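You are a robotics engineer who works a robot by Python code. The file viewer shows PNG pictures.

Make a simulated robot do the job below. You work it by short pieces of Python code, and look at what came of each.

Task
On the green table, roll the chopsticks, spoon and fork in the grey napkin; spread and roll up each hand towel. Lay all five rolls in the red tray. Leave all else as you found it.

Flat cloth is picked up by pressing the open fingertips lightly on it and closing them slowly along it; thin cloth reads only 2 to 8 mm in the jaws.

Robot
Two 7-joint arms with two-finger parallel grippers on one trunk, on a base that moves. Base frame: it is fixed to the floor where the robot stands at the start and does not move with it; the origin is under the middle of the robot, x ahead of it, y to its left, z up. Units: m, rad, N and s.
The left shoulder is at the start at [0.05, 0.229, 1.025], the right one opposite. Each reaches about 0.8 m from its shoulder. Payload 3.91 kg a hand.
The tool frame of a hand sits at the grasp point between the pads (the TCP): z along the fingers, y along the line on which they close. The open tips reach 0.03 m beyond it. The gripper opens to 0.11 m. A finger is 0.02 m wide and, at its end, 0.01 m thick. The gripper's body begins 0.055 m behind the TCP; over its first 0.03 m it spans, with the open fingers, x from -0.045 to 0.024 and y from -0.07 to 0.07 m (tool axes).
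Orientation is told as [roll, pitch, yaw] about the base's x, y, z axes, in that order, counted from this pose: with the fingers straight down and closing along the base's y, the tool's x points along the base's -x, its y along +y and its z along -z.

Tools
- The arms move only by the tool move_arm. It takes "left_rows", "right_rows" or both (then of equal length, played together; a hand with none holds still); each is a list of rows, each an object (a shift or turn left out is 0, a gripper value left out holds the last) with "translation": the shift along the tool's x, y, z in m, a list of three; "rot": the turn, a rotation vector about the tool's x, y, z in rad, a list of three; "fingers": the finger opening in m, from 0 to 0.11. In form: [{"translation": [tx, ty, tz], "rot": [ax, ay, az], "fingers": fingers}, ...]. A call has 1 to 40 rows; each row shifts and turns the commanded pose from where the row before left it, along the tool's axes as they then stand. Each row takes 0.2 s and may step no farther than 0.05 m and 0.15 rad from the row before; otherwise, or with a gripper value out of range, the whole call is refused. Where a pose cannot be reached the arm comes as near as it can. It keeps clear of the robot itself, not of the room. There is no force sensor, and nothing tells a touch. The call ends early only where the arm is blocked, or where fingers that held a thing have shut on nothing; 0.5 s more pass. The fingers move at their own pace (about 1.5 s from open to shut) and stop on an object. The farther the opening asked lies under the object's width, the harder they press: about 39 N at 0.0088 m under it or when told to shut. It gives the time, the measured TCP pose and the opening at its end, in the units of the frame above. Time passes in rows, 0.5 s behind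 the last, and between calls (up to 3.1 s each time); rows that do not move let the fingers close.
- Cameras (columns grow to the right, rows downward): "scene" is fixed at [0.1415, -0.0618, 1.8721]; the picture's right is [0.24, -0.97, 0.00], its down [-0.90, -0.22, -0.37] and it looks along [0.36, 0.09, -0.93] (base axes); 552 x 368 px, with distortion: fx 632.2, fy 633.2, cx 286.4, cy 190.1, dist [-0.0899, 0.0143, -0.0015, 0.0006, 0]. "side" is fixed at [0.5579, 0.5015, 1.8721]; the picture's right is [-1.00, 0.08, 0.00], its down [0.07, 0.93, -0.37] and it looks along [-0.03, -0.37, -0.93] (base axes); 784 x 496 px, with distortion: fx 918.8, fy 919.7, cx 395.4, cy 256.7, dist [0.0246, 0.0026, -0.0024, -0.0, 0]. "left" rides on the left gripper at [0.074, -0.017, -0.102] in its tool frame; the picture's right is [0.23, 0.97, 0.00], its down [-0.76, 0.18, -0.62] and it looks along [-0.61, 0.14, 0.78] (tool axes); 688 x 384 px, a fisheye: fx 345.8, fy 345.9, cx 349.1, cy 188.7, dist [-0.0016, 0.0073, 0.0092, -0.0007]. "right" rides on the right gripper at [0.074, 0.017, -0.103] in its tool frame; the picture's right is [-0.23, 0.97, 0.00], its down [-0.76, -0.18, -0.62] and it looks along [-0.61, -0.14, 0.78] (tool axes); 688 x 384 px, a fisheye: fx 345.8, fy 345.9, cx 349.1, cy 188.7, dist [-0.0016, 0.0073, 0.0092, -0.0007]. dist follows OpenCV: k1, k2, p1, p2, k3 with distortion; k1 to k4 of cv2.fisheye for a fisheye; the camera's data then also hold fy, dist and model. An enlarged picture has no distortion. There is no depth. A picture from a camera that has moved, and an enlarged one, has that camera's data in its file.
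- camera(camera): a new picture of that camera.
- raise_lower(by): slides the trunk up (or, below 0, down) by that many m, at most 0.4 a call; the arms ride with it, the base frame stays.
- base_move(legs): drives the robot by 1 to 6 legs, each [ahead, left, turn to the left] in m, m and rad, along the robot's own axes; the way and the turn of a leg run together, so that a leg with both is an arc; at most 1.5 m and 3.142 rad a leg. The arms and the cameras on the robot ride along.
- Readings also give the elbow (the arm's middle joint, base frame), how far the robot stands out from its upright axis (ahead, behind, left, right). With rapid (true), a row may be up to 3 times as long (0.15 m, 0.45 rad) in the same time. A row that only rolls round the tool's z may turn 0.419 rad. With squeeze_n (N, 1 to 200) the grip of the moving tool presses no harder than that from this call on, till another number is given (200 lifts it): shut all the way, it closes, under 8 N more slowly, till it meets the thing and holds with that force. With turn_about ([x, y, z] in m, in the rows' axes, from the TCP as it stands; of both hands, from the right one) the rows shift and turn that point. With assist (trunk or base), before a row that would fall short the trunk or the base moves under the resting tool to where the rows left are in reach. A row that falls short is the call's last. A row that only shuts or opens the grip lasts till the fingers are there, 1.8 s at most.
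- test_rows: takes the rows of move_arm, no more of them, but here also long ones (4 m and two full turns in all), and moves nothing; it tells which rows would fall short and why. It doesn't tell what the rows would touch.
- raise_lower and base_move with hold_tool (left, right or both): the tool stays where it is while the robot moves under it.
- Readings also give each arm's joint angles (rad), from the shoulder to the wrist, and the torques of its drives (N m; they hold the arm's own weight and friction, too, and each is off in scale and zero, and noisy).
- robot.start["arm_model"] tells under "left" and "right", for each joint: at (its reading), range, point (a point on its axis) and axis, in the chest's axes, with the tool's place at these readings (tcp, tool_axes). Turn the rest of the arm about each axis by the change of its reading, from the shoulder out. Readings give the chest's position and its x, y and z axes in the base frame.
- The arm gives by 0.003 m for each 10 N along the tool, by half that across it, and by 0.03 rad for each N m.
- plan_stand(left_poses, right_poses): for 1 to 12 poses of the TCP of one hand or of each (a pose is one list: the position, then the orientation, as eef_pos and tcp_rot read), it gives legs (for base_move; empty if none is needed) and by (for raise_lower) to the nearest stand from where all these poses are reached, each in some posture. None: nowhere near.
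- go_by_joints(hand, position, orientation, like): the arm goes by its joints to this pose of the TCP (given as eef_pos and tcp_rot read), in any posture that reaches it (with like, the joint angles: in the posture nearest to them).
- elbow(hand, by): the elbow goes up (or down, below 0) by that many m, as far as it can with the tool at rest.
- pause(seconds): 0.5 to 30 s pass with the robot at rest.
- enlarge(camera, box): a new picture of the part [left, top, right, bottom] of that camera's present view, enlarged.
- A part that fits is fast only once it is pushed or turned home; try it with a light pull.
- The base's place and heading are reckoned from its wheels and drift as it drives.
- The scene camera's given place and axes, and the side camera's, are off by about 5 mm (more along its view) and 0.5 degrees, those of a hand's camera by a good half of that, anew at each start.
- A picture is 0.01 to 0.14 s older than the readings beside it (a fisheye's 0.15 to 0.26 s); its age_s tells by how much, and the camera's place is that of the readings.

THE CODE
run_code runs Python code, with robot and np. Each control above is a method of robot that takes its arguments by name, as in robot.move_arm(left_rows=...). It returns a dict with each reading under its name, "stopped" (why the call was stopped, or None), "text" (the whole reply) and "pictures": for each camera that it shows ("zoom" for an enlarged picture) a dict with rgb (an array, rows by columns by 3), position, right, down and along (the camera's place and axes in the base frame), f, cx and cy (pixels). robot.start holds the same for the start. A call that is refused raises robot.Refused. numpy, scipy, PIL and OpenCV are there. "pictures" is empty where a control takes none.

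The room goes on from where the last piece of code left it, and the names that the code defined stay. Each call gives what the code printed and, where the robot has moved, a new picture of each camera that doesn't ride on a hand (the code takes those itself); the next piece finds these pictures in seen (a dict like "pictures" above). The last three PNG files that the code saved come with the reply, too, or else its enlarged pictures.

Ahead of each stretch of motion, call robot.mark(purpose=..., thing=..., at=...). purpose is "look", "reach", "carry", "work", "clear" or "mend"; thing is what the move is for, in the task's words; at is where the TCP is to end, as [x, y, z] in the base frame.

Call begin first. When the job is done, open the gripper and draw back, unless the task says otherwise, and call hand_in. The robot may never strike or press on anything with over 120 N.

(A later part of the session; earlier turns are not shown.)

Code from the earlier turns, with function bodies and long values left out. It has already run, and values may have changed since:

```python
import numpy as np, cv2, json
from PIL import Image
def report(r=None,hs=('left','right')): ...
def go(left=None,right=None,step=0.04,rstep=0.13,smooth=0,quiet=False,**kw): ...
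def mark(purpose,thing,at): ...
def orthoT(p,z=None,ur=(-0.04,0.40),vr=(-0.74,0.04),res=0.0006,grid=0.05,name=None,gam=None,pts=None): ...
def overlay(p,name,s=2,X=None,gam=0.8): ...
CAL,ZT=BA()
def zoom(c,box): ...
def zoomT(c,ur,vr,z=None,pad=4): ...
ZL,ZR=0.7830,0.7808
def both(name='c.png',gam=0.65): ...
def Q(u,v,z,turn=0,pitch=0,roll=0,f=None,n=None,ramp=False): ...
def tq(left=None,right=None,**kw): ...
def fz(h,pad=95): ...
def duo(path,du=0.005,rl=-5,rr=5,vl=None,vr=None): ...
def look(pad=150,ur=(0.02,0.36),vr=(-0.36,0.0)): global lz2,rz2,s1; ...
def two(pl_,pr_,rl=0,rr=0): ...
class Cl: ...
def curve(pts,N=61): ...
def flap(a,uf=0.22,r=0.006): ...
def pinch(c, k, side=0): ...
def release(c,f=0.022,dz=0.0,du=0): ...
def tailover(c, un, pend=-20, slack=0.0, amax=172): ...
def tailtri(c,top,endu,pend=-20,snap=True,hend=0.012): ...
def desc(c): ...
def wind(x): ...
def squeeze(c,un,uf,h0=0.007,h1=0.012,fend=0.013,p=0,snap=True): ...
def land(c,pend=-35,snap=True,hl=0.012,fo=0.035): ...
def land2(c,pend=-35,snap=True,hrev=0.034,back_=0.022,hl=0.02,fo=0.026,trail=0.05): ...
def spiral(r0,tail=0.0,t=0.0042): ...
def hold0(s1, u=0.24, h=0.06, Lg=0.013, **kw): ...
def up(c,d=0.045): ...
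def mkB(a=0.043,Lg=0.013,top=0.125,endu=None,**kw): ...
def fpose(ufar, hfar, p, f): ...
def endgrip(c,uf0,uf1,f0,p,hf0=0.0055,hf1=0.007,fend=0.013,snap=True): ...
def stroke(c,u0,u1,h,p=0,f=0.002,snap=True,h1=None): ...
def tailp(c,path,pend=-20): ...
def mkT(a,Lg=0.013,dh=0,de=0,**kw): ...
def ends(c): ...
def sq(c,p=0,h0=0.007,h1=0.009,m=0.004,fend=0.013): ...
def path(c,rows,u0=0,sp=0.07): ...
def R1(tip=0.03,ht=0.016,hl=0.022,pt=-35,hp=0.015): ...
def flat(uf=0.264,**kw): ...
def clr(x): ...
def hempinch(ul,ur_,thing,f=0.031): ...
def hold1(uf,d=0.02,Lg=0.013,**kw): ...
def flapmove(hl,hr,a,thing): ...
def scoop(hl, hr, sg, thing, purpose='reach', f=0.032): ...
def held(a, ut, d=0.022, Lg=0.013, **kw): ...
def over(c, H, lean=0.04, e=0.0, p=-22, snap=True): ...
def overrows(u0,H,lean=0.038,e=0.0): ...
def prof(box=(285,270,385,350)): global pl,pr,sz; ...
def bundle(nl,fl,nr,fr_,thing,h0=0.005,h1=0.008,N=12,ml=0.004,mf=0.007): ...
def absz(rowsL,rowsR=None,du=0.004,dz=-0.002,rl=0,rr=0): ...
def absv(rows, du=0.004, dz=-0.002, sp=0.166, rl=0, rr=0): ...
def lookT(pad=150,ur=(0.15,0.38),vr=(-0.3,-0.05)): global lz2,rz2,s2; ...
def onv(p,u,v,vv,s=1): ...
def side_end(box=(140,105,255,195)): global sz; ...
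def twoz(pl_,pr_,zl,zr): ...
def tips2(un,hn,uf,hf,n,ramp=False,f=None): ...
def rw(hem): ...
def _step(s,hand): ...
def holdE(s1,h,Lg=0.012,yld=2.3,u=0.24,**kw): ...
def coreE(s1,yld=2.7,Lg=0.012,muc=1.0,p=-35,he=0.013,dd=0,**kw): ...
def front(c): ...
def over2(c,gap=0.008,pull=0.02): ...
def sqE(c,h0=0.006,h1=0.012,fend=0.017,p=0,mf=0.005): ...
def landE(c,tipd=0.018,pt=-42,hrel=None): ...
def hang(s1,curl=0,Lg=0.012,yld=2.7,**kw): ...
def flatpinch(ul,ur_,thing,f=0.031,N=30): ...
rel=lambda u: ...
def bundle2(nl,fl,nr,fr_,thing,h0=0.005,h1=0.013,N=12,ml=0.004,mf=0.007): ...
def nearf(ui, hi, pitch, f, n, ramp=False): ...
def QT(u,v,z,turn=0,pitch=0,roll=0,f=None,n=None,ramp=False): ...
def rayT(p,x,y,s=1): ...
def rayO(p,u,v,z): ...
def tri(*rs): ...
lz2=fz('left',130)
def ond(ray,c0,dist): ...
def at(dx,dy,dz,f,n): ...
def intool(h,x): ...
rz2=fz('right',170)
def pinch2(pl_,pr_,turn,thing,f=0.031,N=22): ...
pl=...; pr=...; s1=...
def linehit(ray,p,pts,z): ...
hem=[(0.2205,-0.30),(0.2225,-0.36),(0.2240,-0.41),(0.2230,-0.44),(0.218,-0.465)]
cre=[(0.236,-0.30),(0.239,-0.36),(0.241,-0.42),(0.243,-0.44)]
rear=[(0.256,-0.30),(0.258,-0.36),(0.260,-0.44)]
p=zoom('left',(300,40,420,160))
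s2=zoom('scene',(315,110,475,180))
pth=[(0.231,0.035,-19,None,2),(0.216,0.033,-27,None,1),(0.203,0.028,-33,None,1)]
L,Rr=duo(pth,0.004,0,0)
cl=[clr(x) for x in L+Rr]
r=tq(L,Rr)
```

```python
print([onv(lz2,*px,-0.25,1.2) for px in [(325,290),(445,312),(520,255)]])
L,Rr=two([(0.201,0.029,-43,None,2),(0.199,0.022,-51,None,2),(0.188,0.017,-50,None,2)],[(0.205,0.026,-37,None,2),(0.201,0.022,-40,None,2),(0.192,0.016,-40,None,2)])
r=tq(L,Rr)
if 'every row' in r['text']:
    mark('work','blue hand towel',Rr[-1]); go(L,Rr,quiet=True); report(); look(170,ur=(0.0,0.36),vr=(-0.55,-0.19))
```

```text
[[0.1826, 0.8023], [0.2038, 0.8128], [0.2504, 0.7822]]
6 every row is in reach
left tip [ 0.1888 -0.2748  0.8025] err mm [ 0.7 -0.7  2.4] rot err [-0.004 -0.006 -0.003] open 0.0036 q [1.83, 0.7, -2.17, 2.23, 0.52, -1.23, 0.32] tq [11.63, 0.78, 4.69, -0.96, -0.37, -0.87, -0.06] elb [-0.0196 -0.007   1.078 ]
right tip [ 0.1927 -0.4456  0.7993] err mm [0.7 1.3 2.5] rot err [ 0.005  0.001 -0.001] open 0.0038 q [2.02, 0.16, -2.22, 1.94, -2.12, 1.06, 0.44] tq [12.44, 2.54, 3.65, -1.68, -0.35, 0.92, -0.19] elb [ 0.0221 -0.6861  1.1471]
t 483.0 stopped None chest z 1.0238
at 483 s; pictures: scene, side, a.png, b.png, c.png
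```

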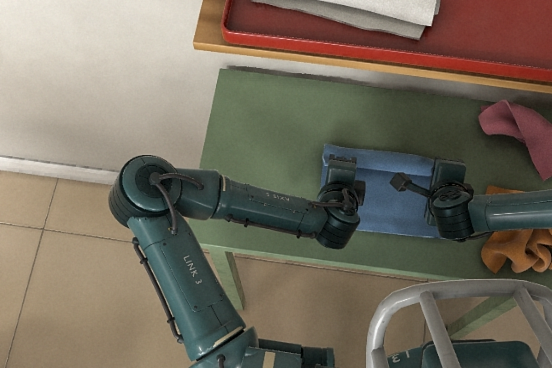

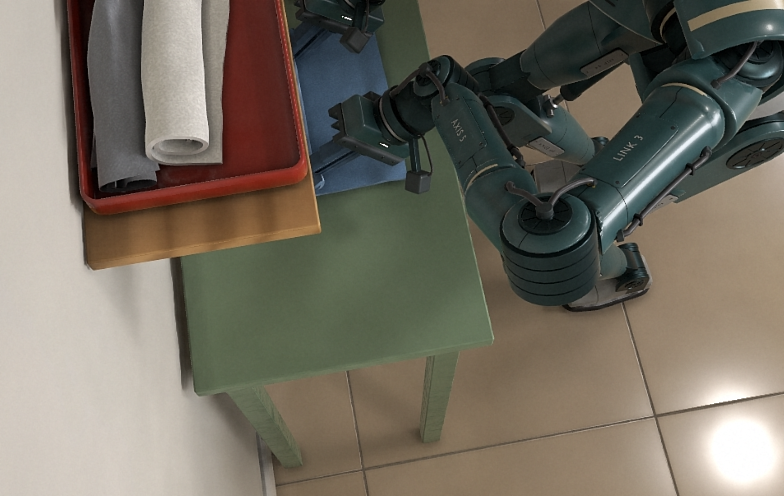

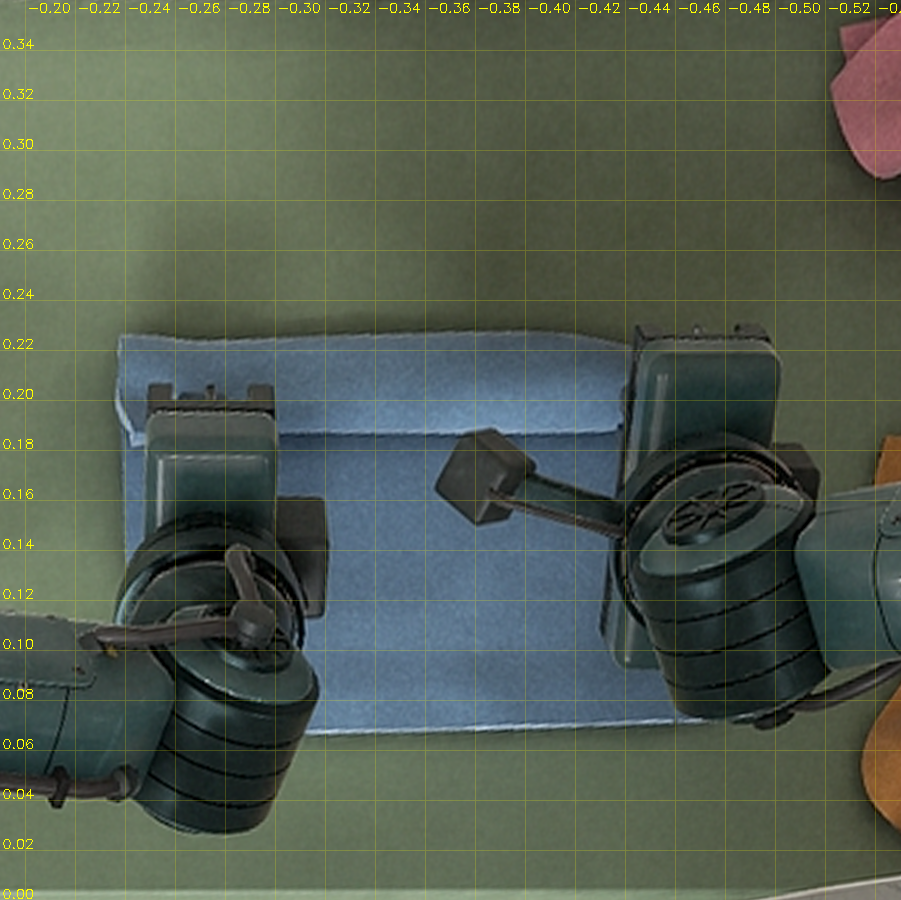

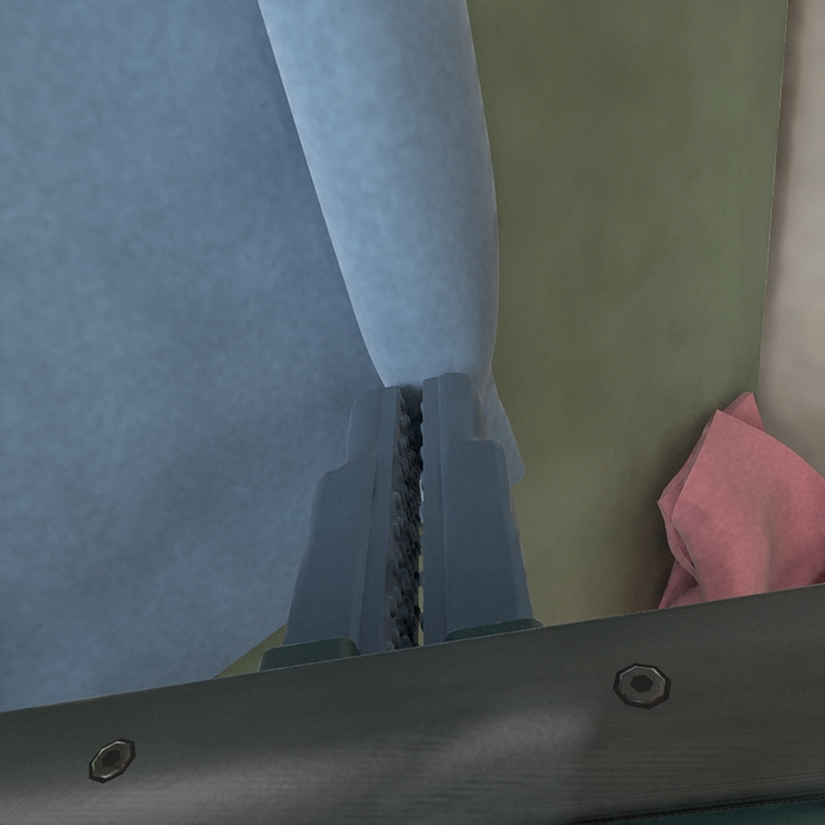

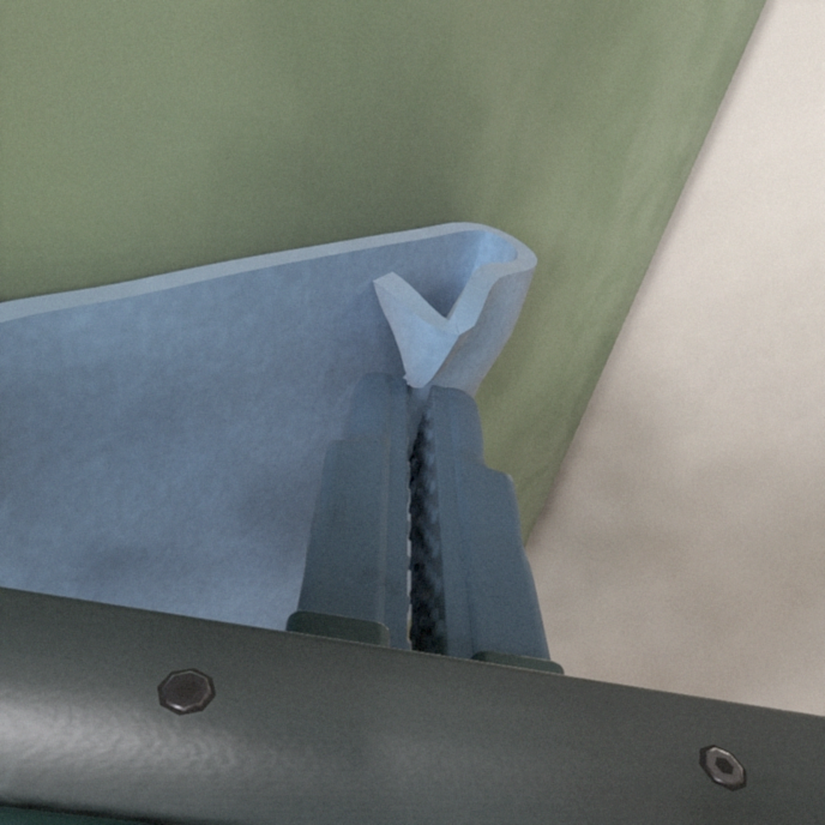

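```python
L,Rr=two([(0.178,0.0125,-47,None,2)],[(0.184,0.0125,-38,None,2)])
mark('work','blue hand towel',Rr[-1]); go(L,Rr,quiet=True); report(); look(170,ur=(0.0,0.36),vr=(-0.55,-0.19))
```

```text
left tip [ 0.1788 -0.2749  0.7983] err mm [ 0.7 -0.8  2.6] rot err [-0.002 -0.006  0.001] open 0.0036 q [1.84, 0.7, -2.16, 2.24, 0.58, -1.22, 0.3] tq [11.68, 0.82, 4.43, -0.52, -0.18, -0.89, -0.07] elb [-0.0208 -0.0071  1.0789]
right tip [ 0.185  -0.4465  0.7961] err mm [0.9 0.3 2.8] rot err [ 0.006 -0.001  0.005] open 0.0038 q [2.02, 0.17, -2.22, 1.95, -2.08, 1.05, 0.42] tq [12.52, 3.52, 3.59, -1.78, -0.13, 0.83, -0.25] elb [ 0.0217 -0.6881  1.147 ]
t 483.7 stopped None chest z 1.0239
at 484 s; pictures: scene, side, a.png, b.png, c.png
```

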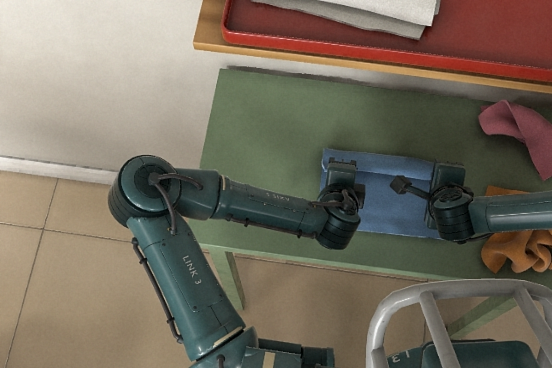

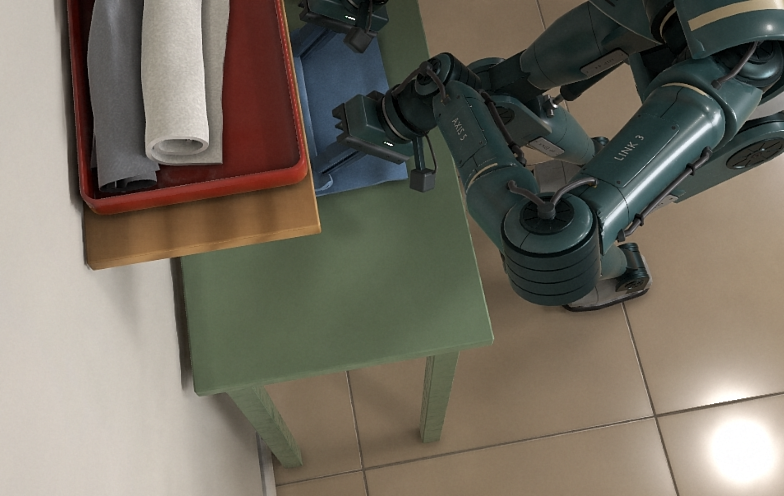

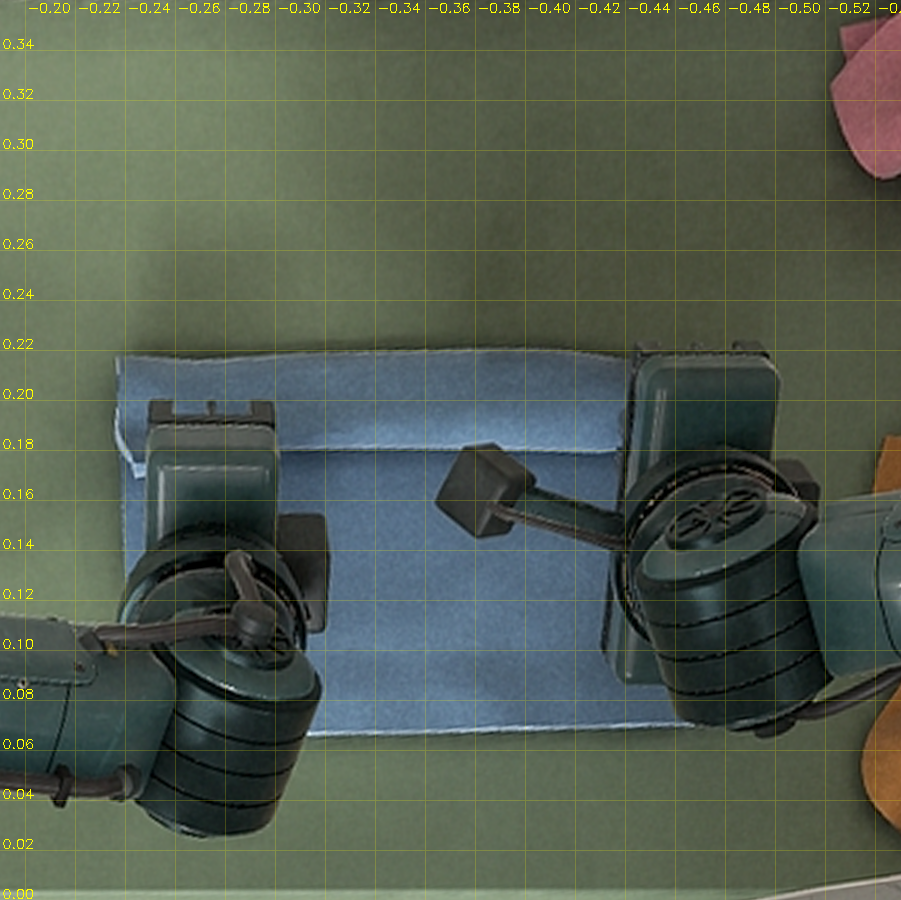

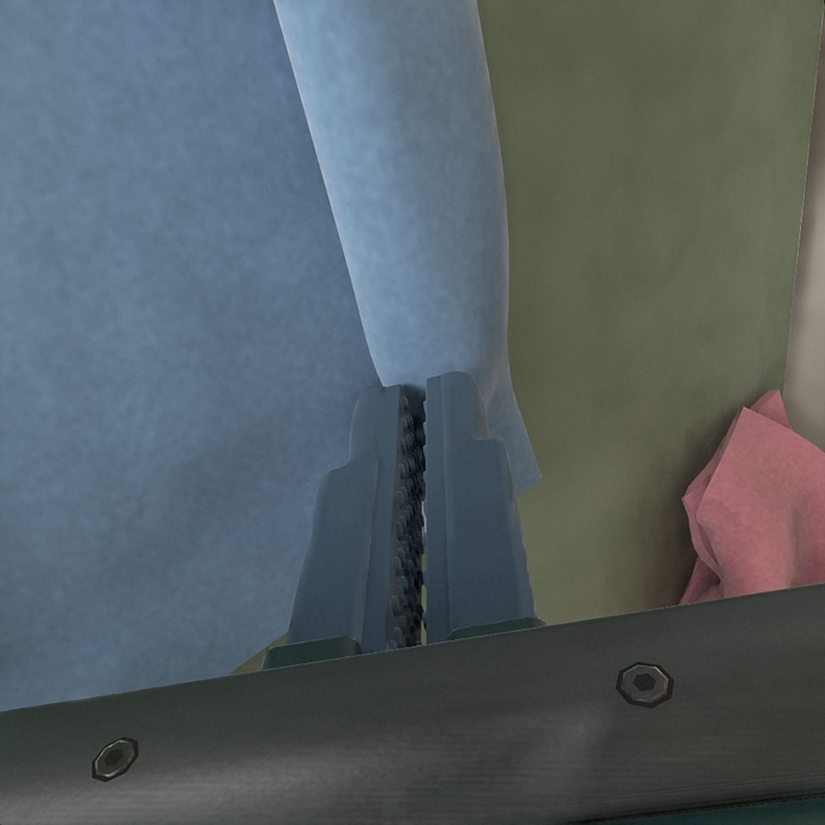

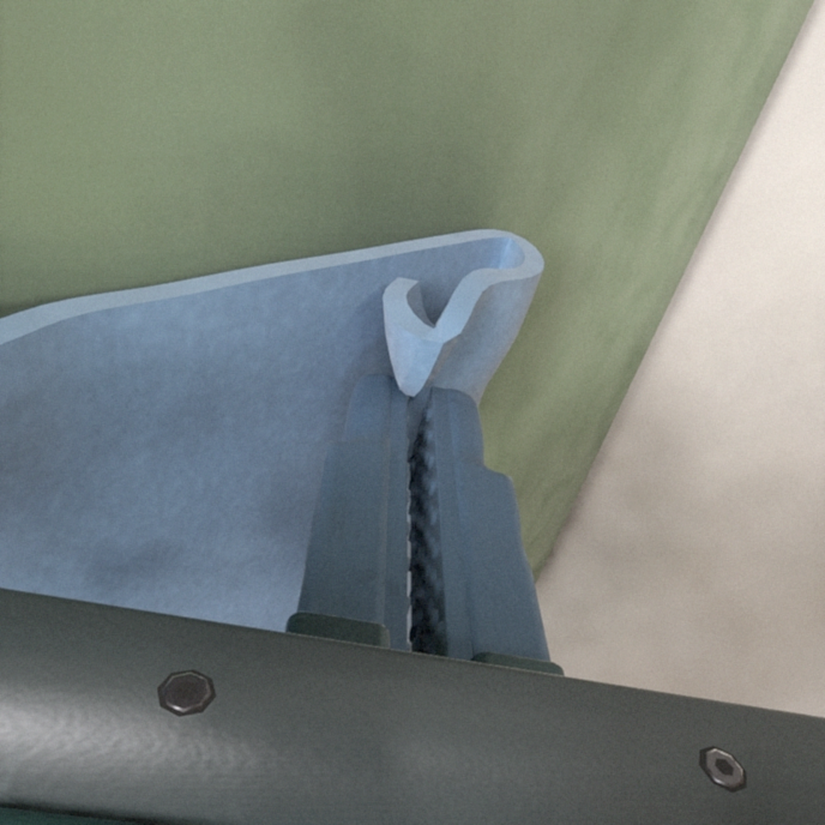

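```python
rel=lambda u,pt:[(u-0.002,0.016,pt,0.013,1),(u-0.008,0.023,pt,0.02,2),(u-0.035,0.046,pt+12,0.028,2),(0.105,0.05,-10,0.032,3)]
L,Rr=two(rel(0.178,-47),rel(0.184,-38)); mark('clear','blue hand towel',L[-1]); go(L,Rr,quiet=True,squeeze_n=200); report()
def views(ur=(0.02,0.30),vc=-0.36,zz=0.003):
    global pl,pr,s1
    pl,pr=both('b.png',0.8)
    s1=zoomT('scene',ur,(vc-0.17,vc+0.17)); orthoT(s1,ZT+zz,ur,(vc-0.17,vc+0.17),0.0004,0.02,name='a.png',gam=0.8)
    a=orthoT(pl,ZL+zz,ur,(vc,vc+0.15),0.0003,0.02,gam=0.8); b=orthoT(pr,ZR+zz,ur,(vc-0.15,vc),0.0003,0.02,gam=0.8); Image.fromarray(np.hstack([a,b])).save('c.png')
views()
```

```text
left tip [ 0.104  -0.2748  0.8328] err mm [-1.  -0.7 -0.1] rot err [-0.003  0.001  0.005] open 0.0317 q [2.02, 0.72, -2.0, 2.1, 1.64, -1.25, -0.25] tq [11.5, -0.85, 5.62, -1.56, -0.27, 0.05, 0.0] elb [-0.0394 -0.0022  1.1238]
right tip [ 0.1047 -0.4468  0.8321] err mm [-0.2  0.1  1.4] rot err [0.003 0.002 0.003] open 0.0317 q [2.06, 0.29, -2.01, 1.9, -1.38, 1.15, -0.06] tq [13.08, 1.83, 5.36, -1.51, -0.19, -0.06, -0.24] elb [ 0.0107 -0.7214  1.1589]
t 486.4 stopped None chest z 1.0244
at 486 s; pictures: scene, side, b.png, a.png, c.png
```

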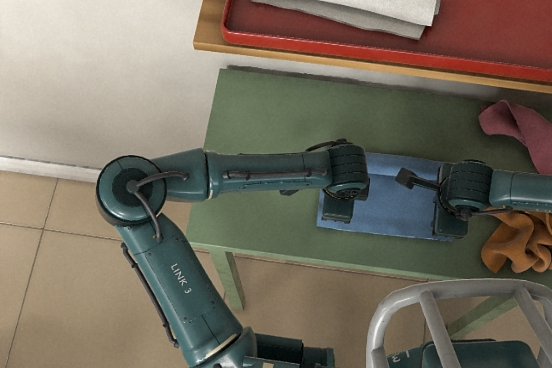

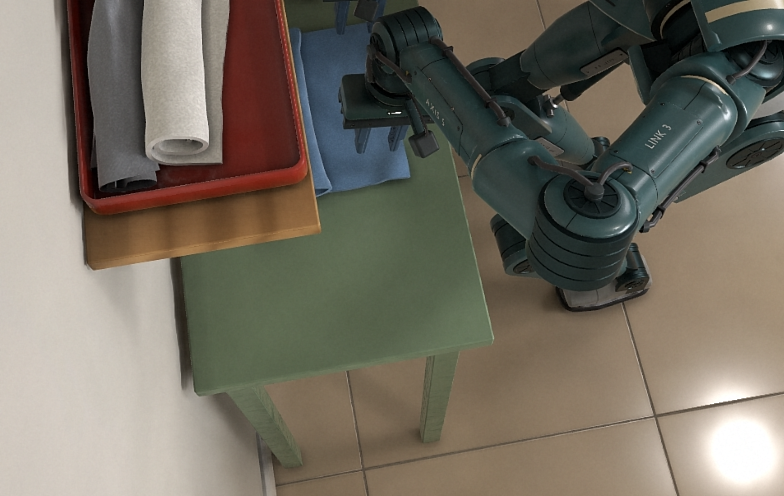

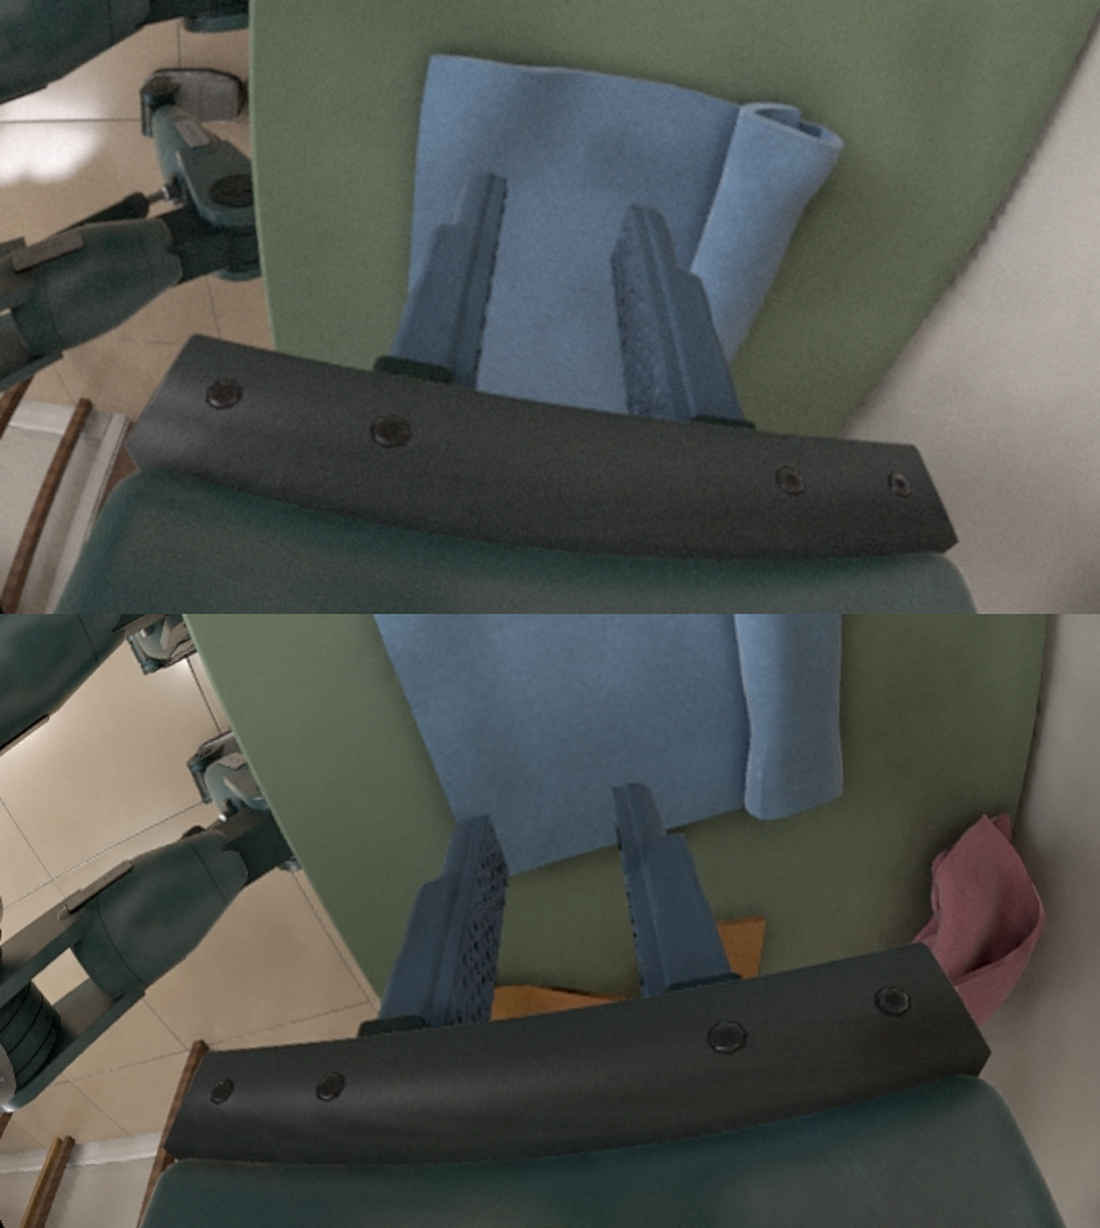

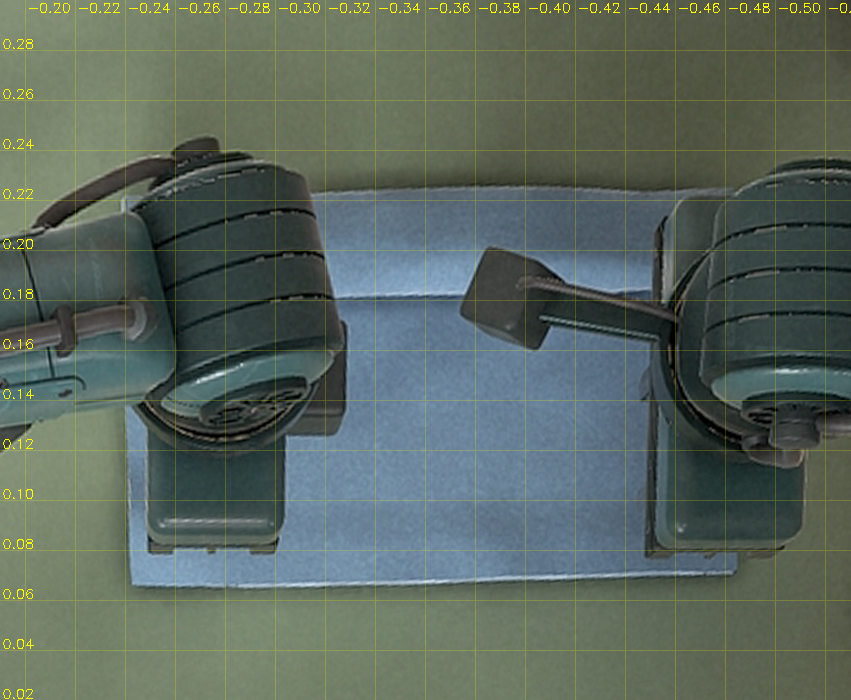

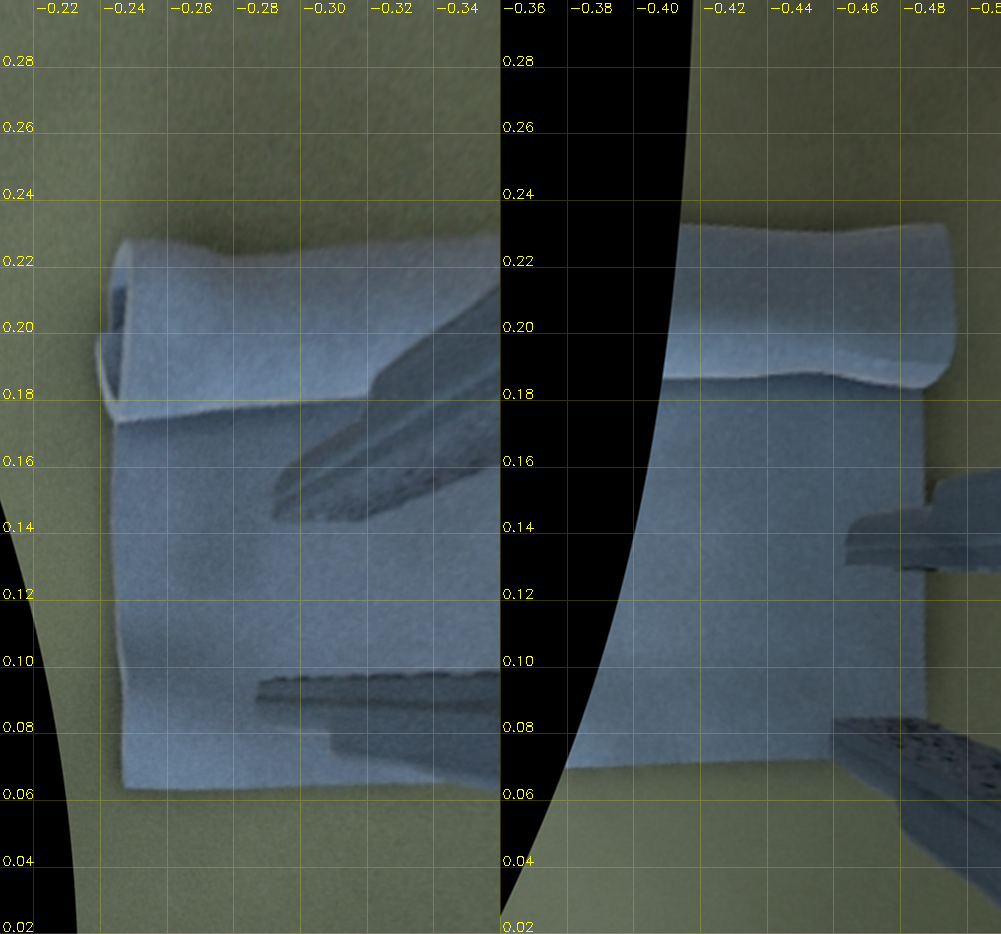

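```python
VL,VR=-0.282,-0.450
scoop(0.0635,0.072,-1,'blue hand towel'); look(150,ur=(0.02,0.30),vr=(-0.53,-0.19))
```

```text
left tip [ 0.0838 -0.2828  0.7862] err mm [-0.3 -0.9  1.6] rot err [ 0.004 -0.004 -0.003] open 0.0038 q [1.91, 0.67, -2.03, 2.05, 1.66, -1.23, -0.26] tq [11.24, -1.25, 4.73, -0.65, 0.07, -0.07, -0.03] elb [-0.0206 -0.0151  1.101 ]
right tip [ 0.0936 -0.4502  0.7855] err mm [ 0.9 -0.3  3.5] rot err [ 0.003 -0.005  0.001] open 0.0034 q [1.95, 0.28, -2.05, 1.84, -1.33, 1.12, -0.13] tq [10.46, 1.14, 4.33, -1.08, 0.09, -0.13, -0.25] elb [ 0.0251 -0.7185  1.1279]
t 489.5 stopped None chest z 1.0244
at 490 s; pictures: scene, side, a.png, b.png, c.png
```

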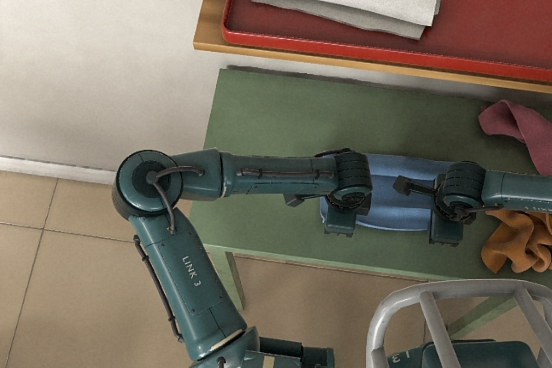

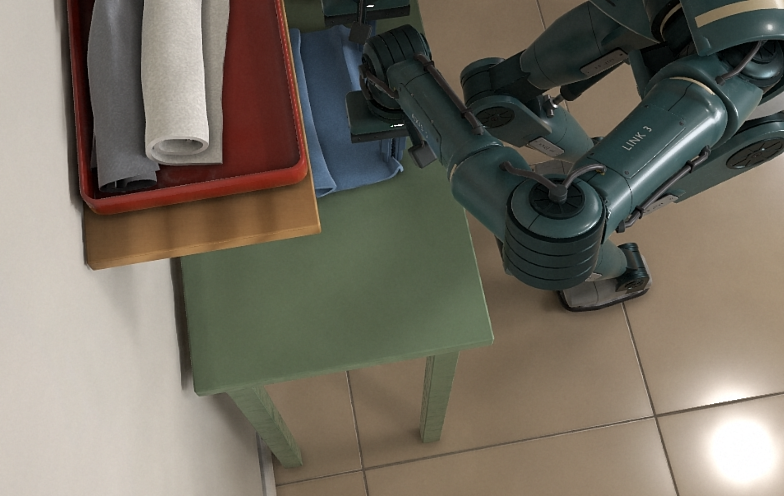

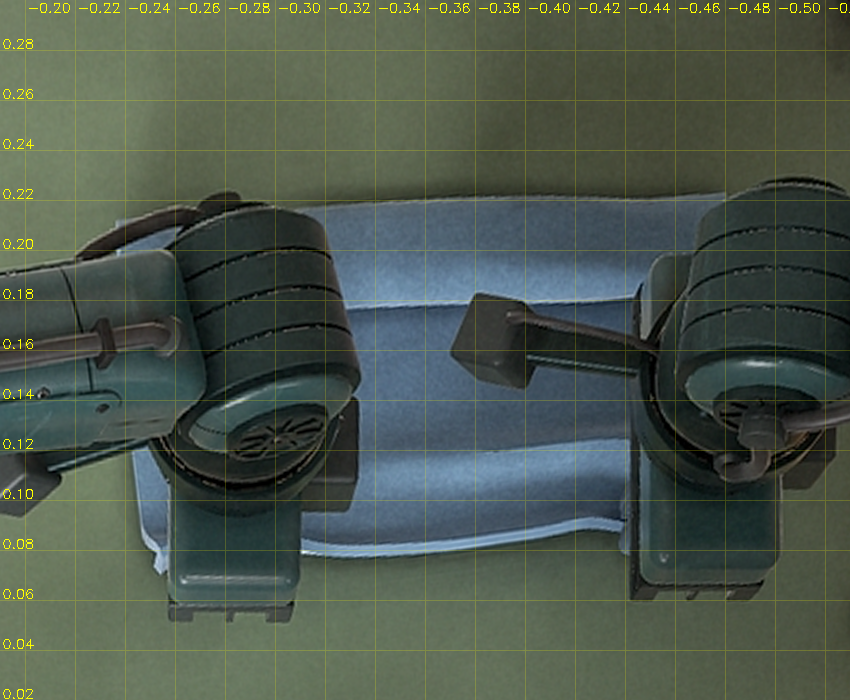

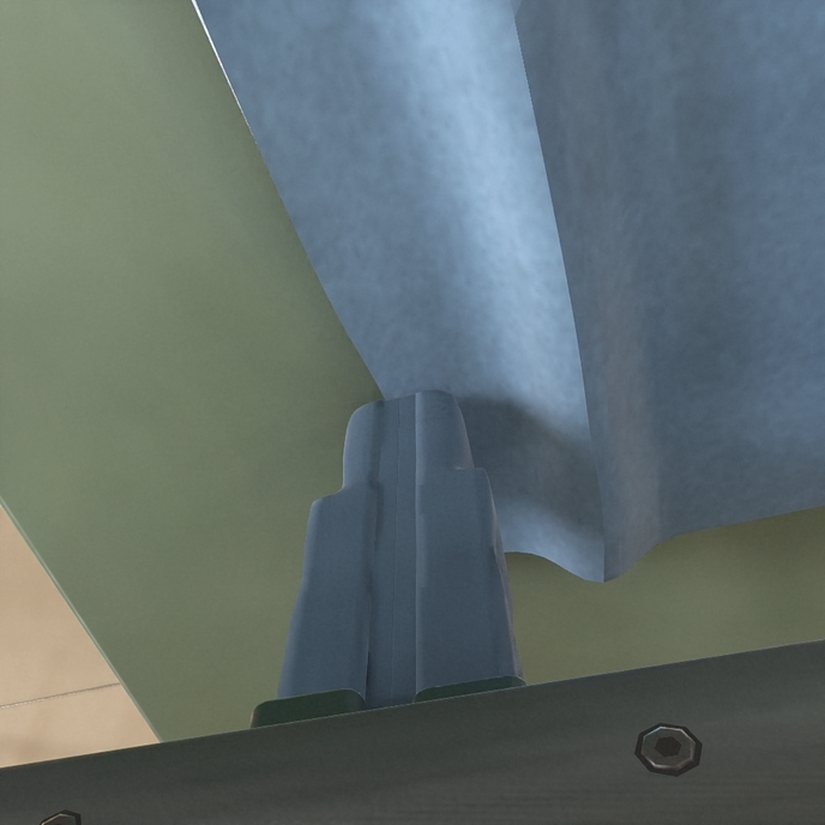

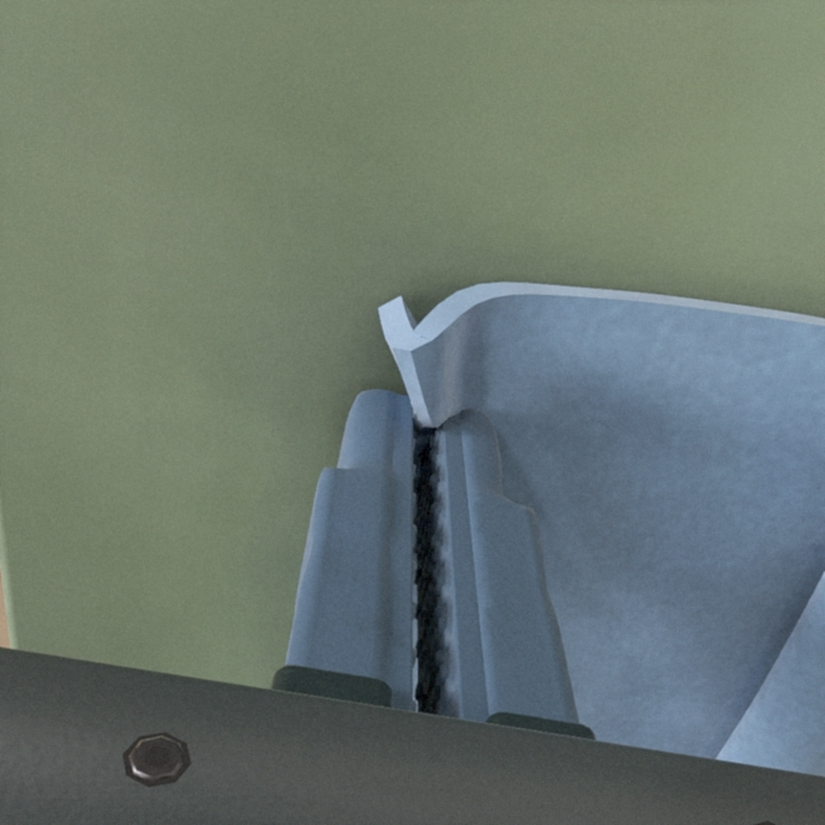

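```python
Rr=[Q(0.0935,VR,ZR+0.012,0,-2,0,None,1),Q(0.094,VR,ZR+0.017,0,-2,0,0.03,2)]
mark('mend','blue hand towel',Rr[-1]); go(None,Rr,squeeze_n=200)
rz2=fz('right',150); overlay(rz2,'b.png',1.2); orthoT(rz2,ZR+0.004,(0.04,0.2),(-0.51,-0.39),0.0002,0.01,name='a.png',gam=0.8)
```

```text
right tip [ 0.0939 -0.4502  0.7988] err mm [-0.  -0.2  1. ] rot err [ 0.003  0.002 -0.001] open 0.03 q [1.97, 0.28, -2.03, 1.84, -1.3, 1.15, -0.15] tq [13.1, 2.23, 5.54, -1.26, -0.13, -0.05, -0.21] elb [ 0.0216 -0.7211  1.1329]
t 490.8 stopped None chest z 1.0244
at 491 s; pictures: scene, side, b.png, a.png
```

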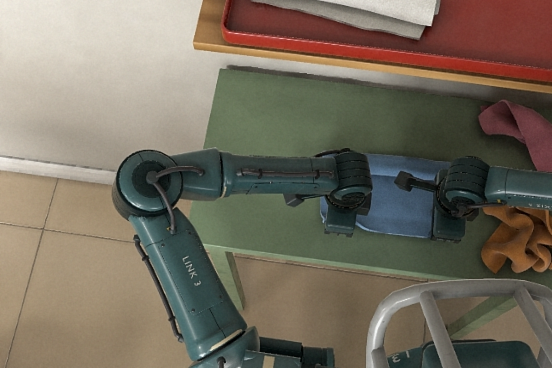

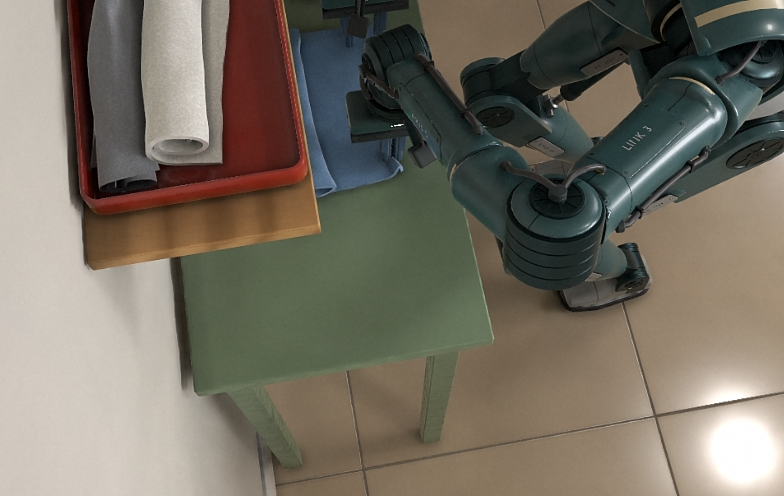

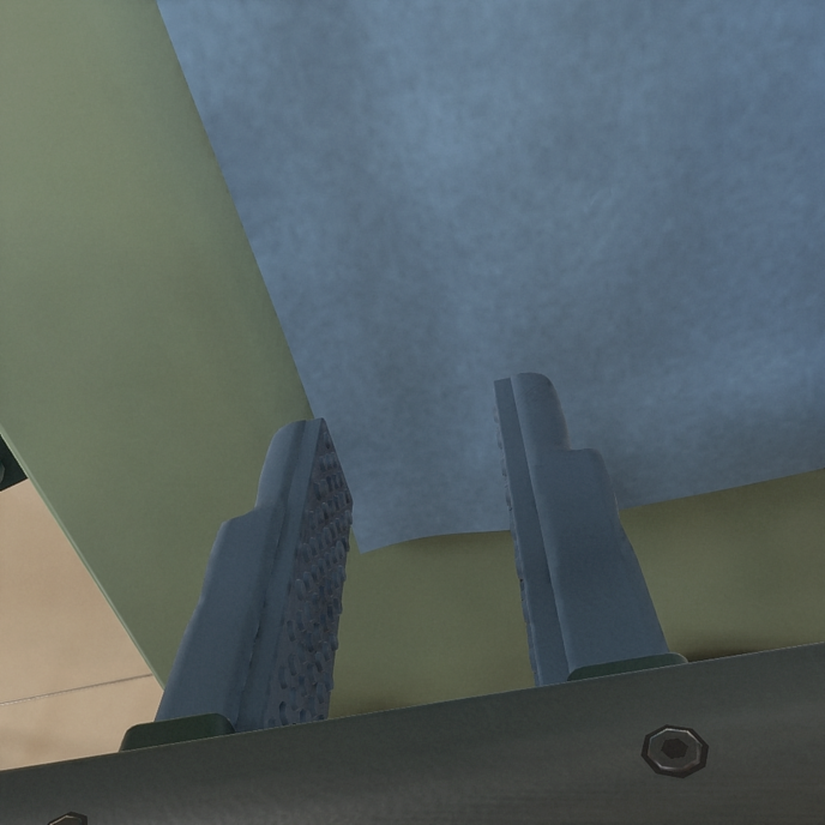

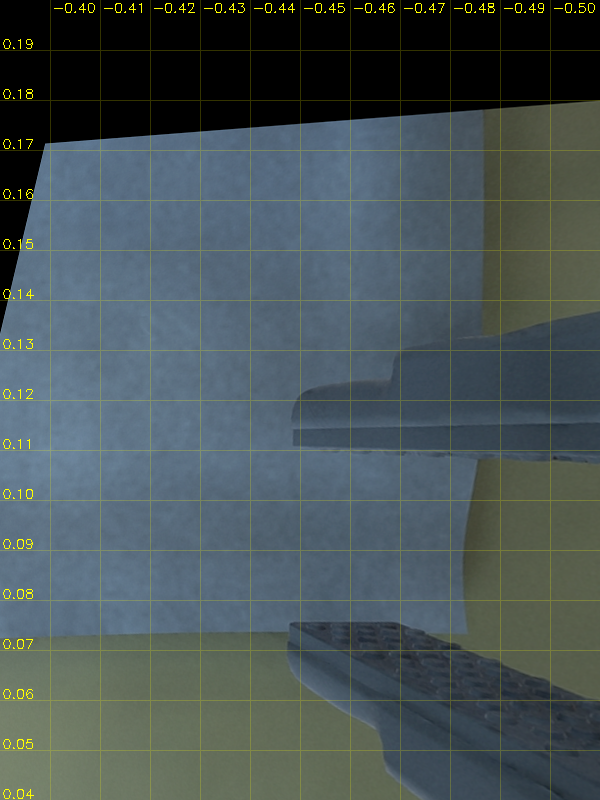

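```python
def scoop1(h,hem,v,thing,purpose='reach',f=0.032,pt=-2.0,run=True):
    zz=ZL+0.0004 if h=='left' else ZR
    c=hem-0.003+f/2
    return [Q(c,v,zz+0.010,0,pt,0,f,1),Q(c,v,zz+0.0008,0,pt,0,f,2),Q(c+0.005,v,zz+0.0006,0,pt,0,0.014,3,True)],[Q(c+0.008,v,zz+0.001,0,pt/2,0,0.0,1)]
a,b=scoop1('right',0.0735,VR,'blue hand towel')
mark('mend','blue hand towel',a[-1]); go(None,a,squeeze_n=200); rz1=fz('right',150); overlay(rz1,'a.png',1.2)
go(None,b,squeeze_n=22); rz2=fz('right',150); overlay(rz2,'b.png',1.2)
```

```text
right tip [ 0.0916 -0.45    0.7833] err mm [-0.   0.1  1.9] rot err [-0.004 -0.004 -0.001] open 0.0139 q [1.94, 0.27, -2.05, 1.84, -1.34, 1.13, -0.13] tq [11.46, 1.19, 4.97, -1.93, -0.14, -0.02, -0.29] elb [ 0.025  -0.7176  1.126 ]
t 492.4 stopped None chest z 1.0244
right tip [ 0.0953 -0.4502  0.7837] err mm [ 0.7 -0.2  1.9] rot err [ 0.    -0.002  0.001] open 0.0042 q [1.93, 0.28, -2.05, 1.82, -1.32, 1.14, -0.16] tq [12.08, 1.6, 4.54, -0.61, -0.08, -0.07, -0.22] elb [ 0.026  -0.7188  1.1229]
t 493.1 stopped None chest z 1.0244
at 493 s; pictures: scene, side, a.png, b.png
```

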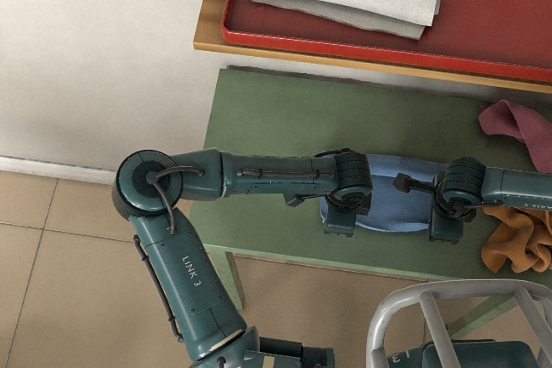

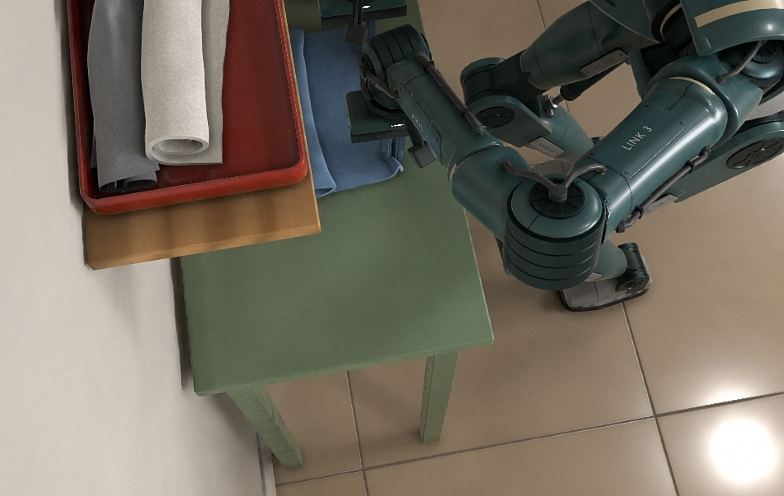

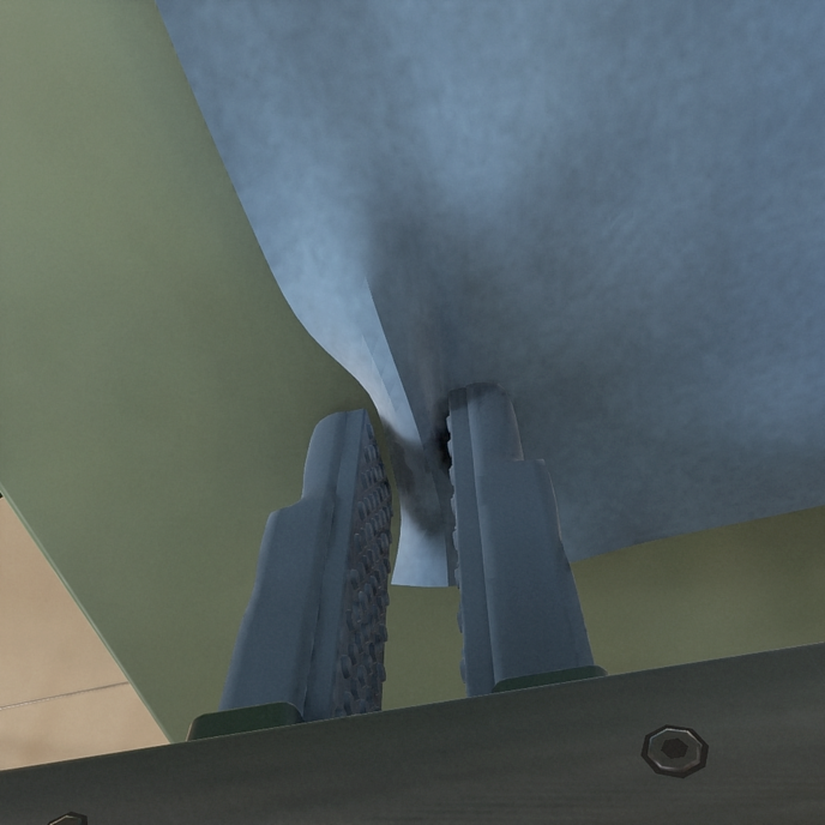

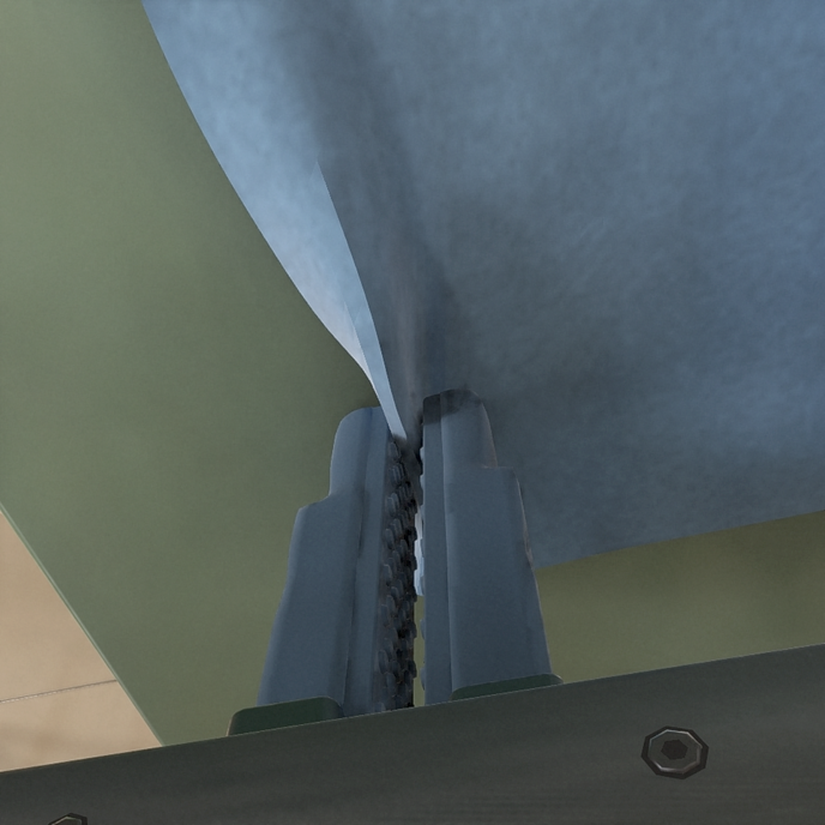

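```python
def overrows2(u0,cf,e=-0.010):
    R_=cf-u0
    return [(u0+0.012,0.023,-4,None,1),(cf-0.45*R_,0.70*R_,-13,None,2),(cf-0.001,R_-0.003,-22,None,2),(cf+0.25*R_,0.83*R_,-25,None,1),(cf+0.49*R_,0.635*R_,-24,None,1),(cf+0.69*R_,0.365*R_,-17,None,2),(cf+0.81*R_,0.022,-9,None,1),(cf+R_+e,0.015,-2,None,1)]
L,Rr=two(overrows2(0.084,0.173),overrows2(0.095,0.182)); cl=[clr(x) for x in L+Rr]; print(cl); r=tq(L,Rr)
if 'every row' in r['text'] and min(cl)>0.008:
    mark('work','blue hand towel',Rr[-1]); go(L,Rr,quiet=True); report(); look(170,ur=(0.10,0.36),vr=(-0.54,-0.19))
```

```text
[0.096, 0.074, 0.062, 0.06, 0.054, 0.05, 0.053, 0.057, 0.09, 0.068, 0.056, 0.056, 0.052, 0.052, 0.055, 0.059]
11 every row is in reach
left tip [ 0.2514 -0.2824  0.7978] err mm [-0.7 -0.4 -0.2] rot err [ 0.002 -0.004 -0.   ] open 0.0032 q [1.79, 0.41, -1.96, 1.28, 1.82, -1.32, -0.77] tq [16.17, 0.44, 5.52, -2.09, -0.15, -0.11, -0.08] elb [ 0.0239 -0.0868  1.0801]
right tip [ 0.2592 -0.4498  0.7975] err mm [0.2 0.1 1.7] rot err [0.005 0.    0.003] open 0.0044 q [1.77, 0.09, -1.98, 1.03, -1.22, 1.32, -0.71] tq [16.57, 2.16, 4.82, -1.56, -0.2, -0.06, -0.21] elb [ 0.0454 -0.6613  1.0771]
t 495.9 stopped None chest z 1.0243
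at 496 s; pictures: scene, side, a.png, b.png, c.png
```

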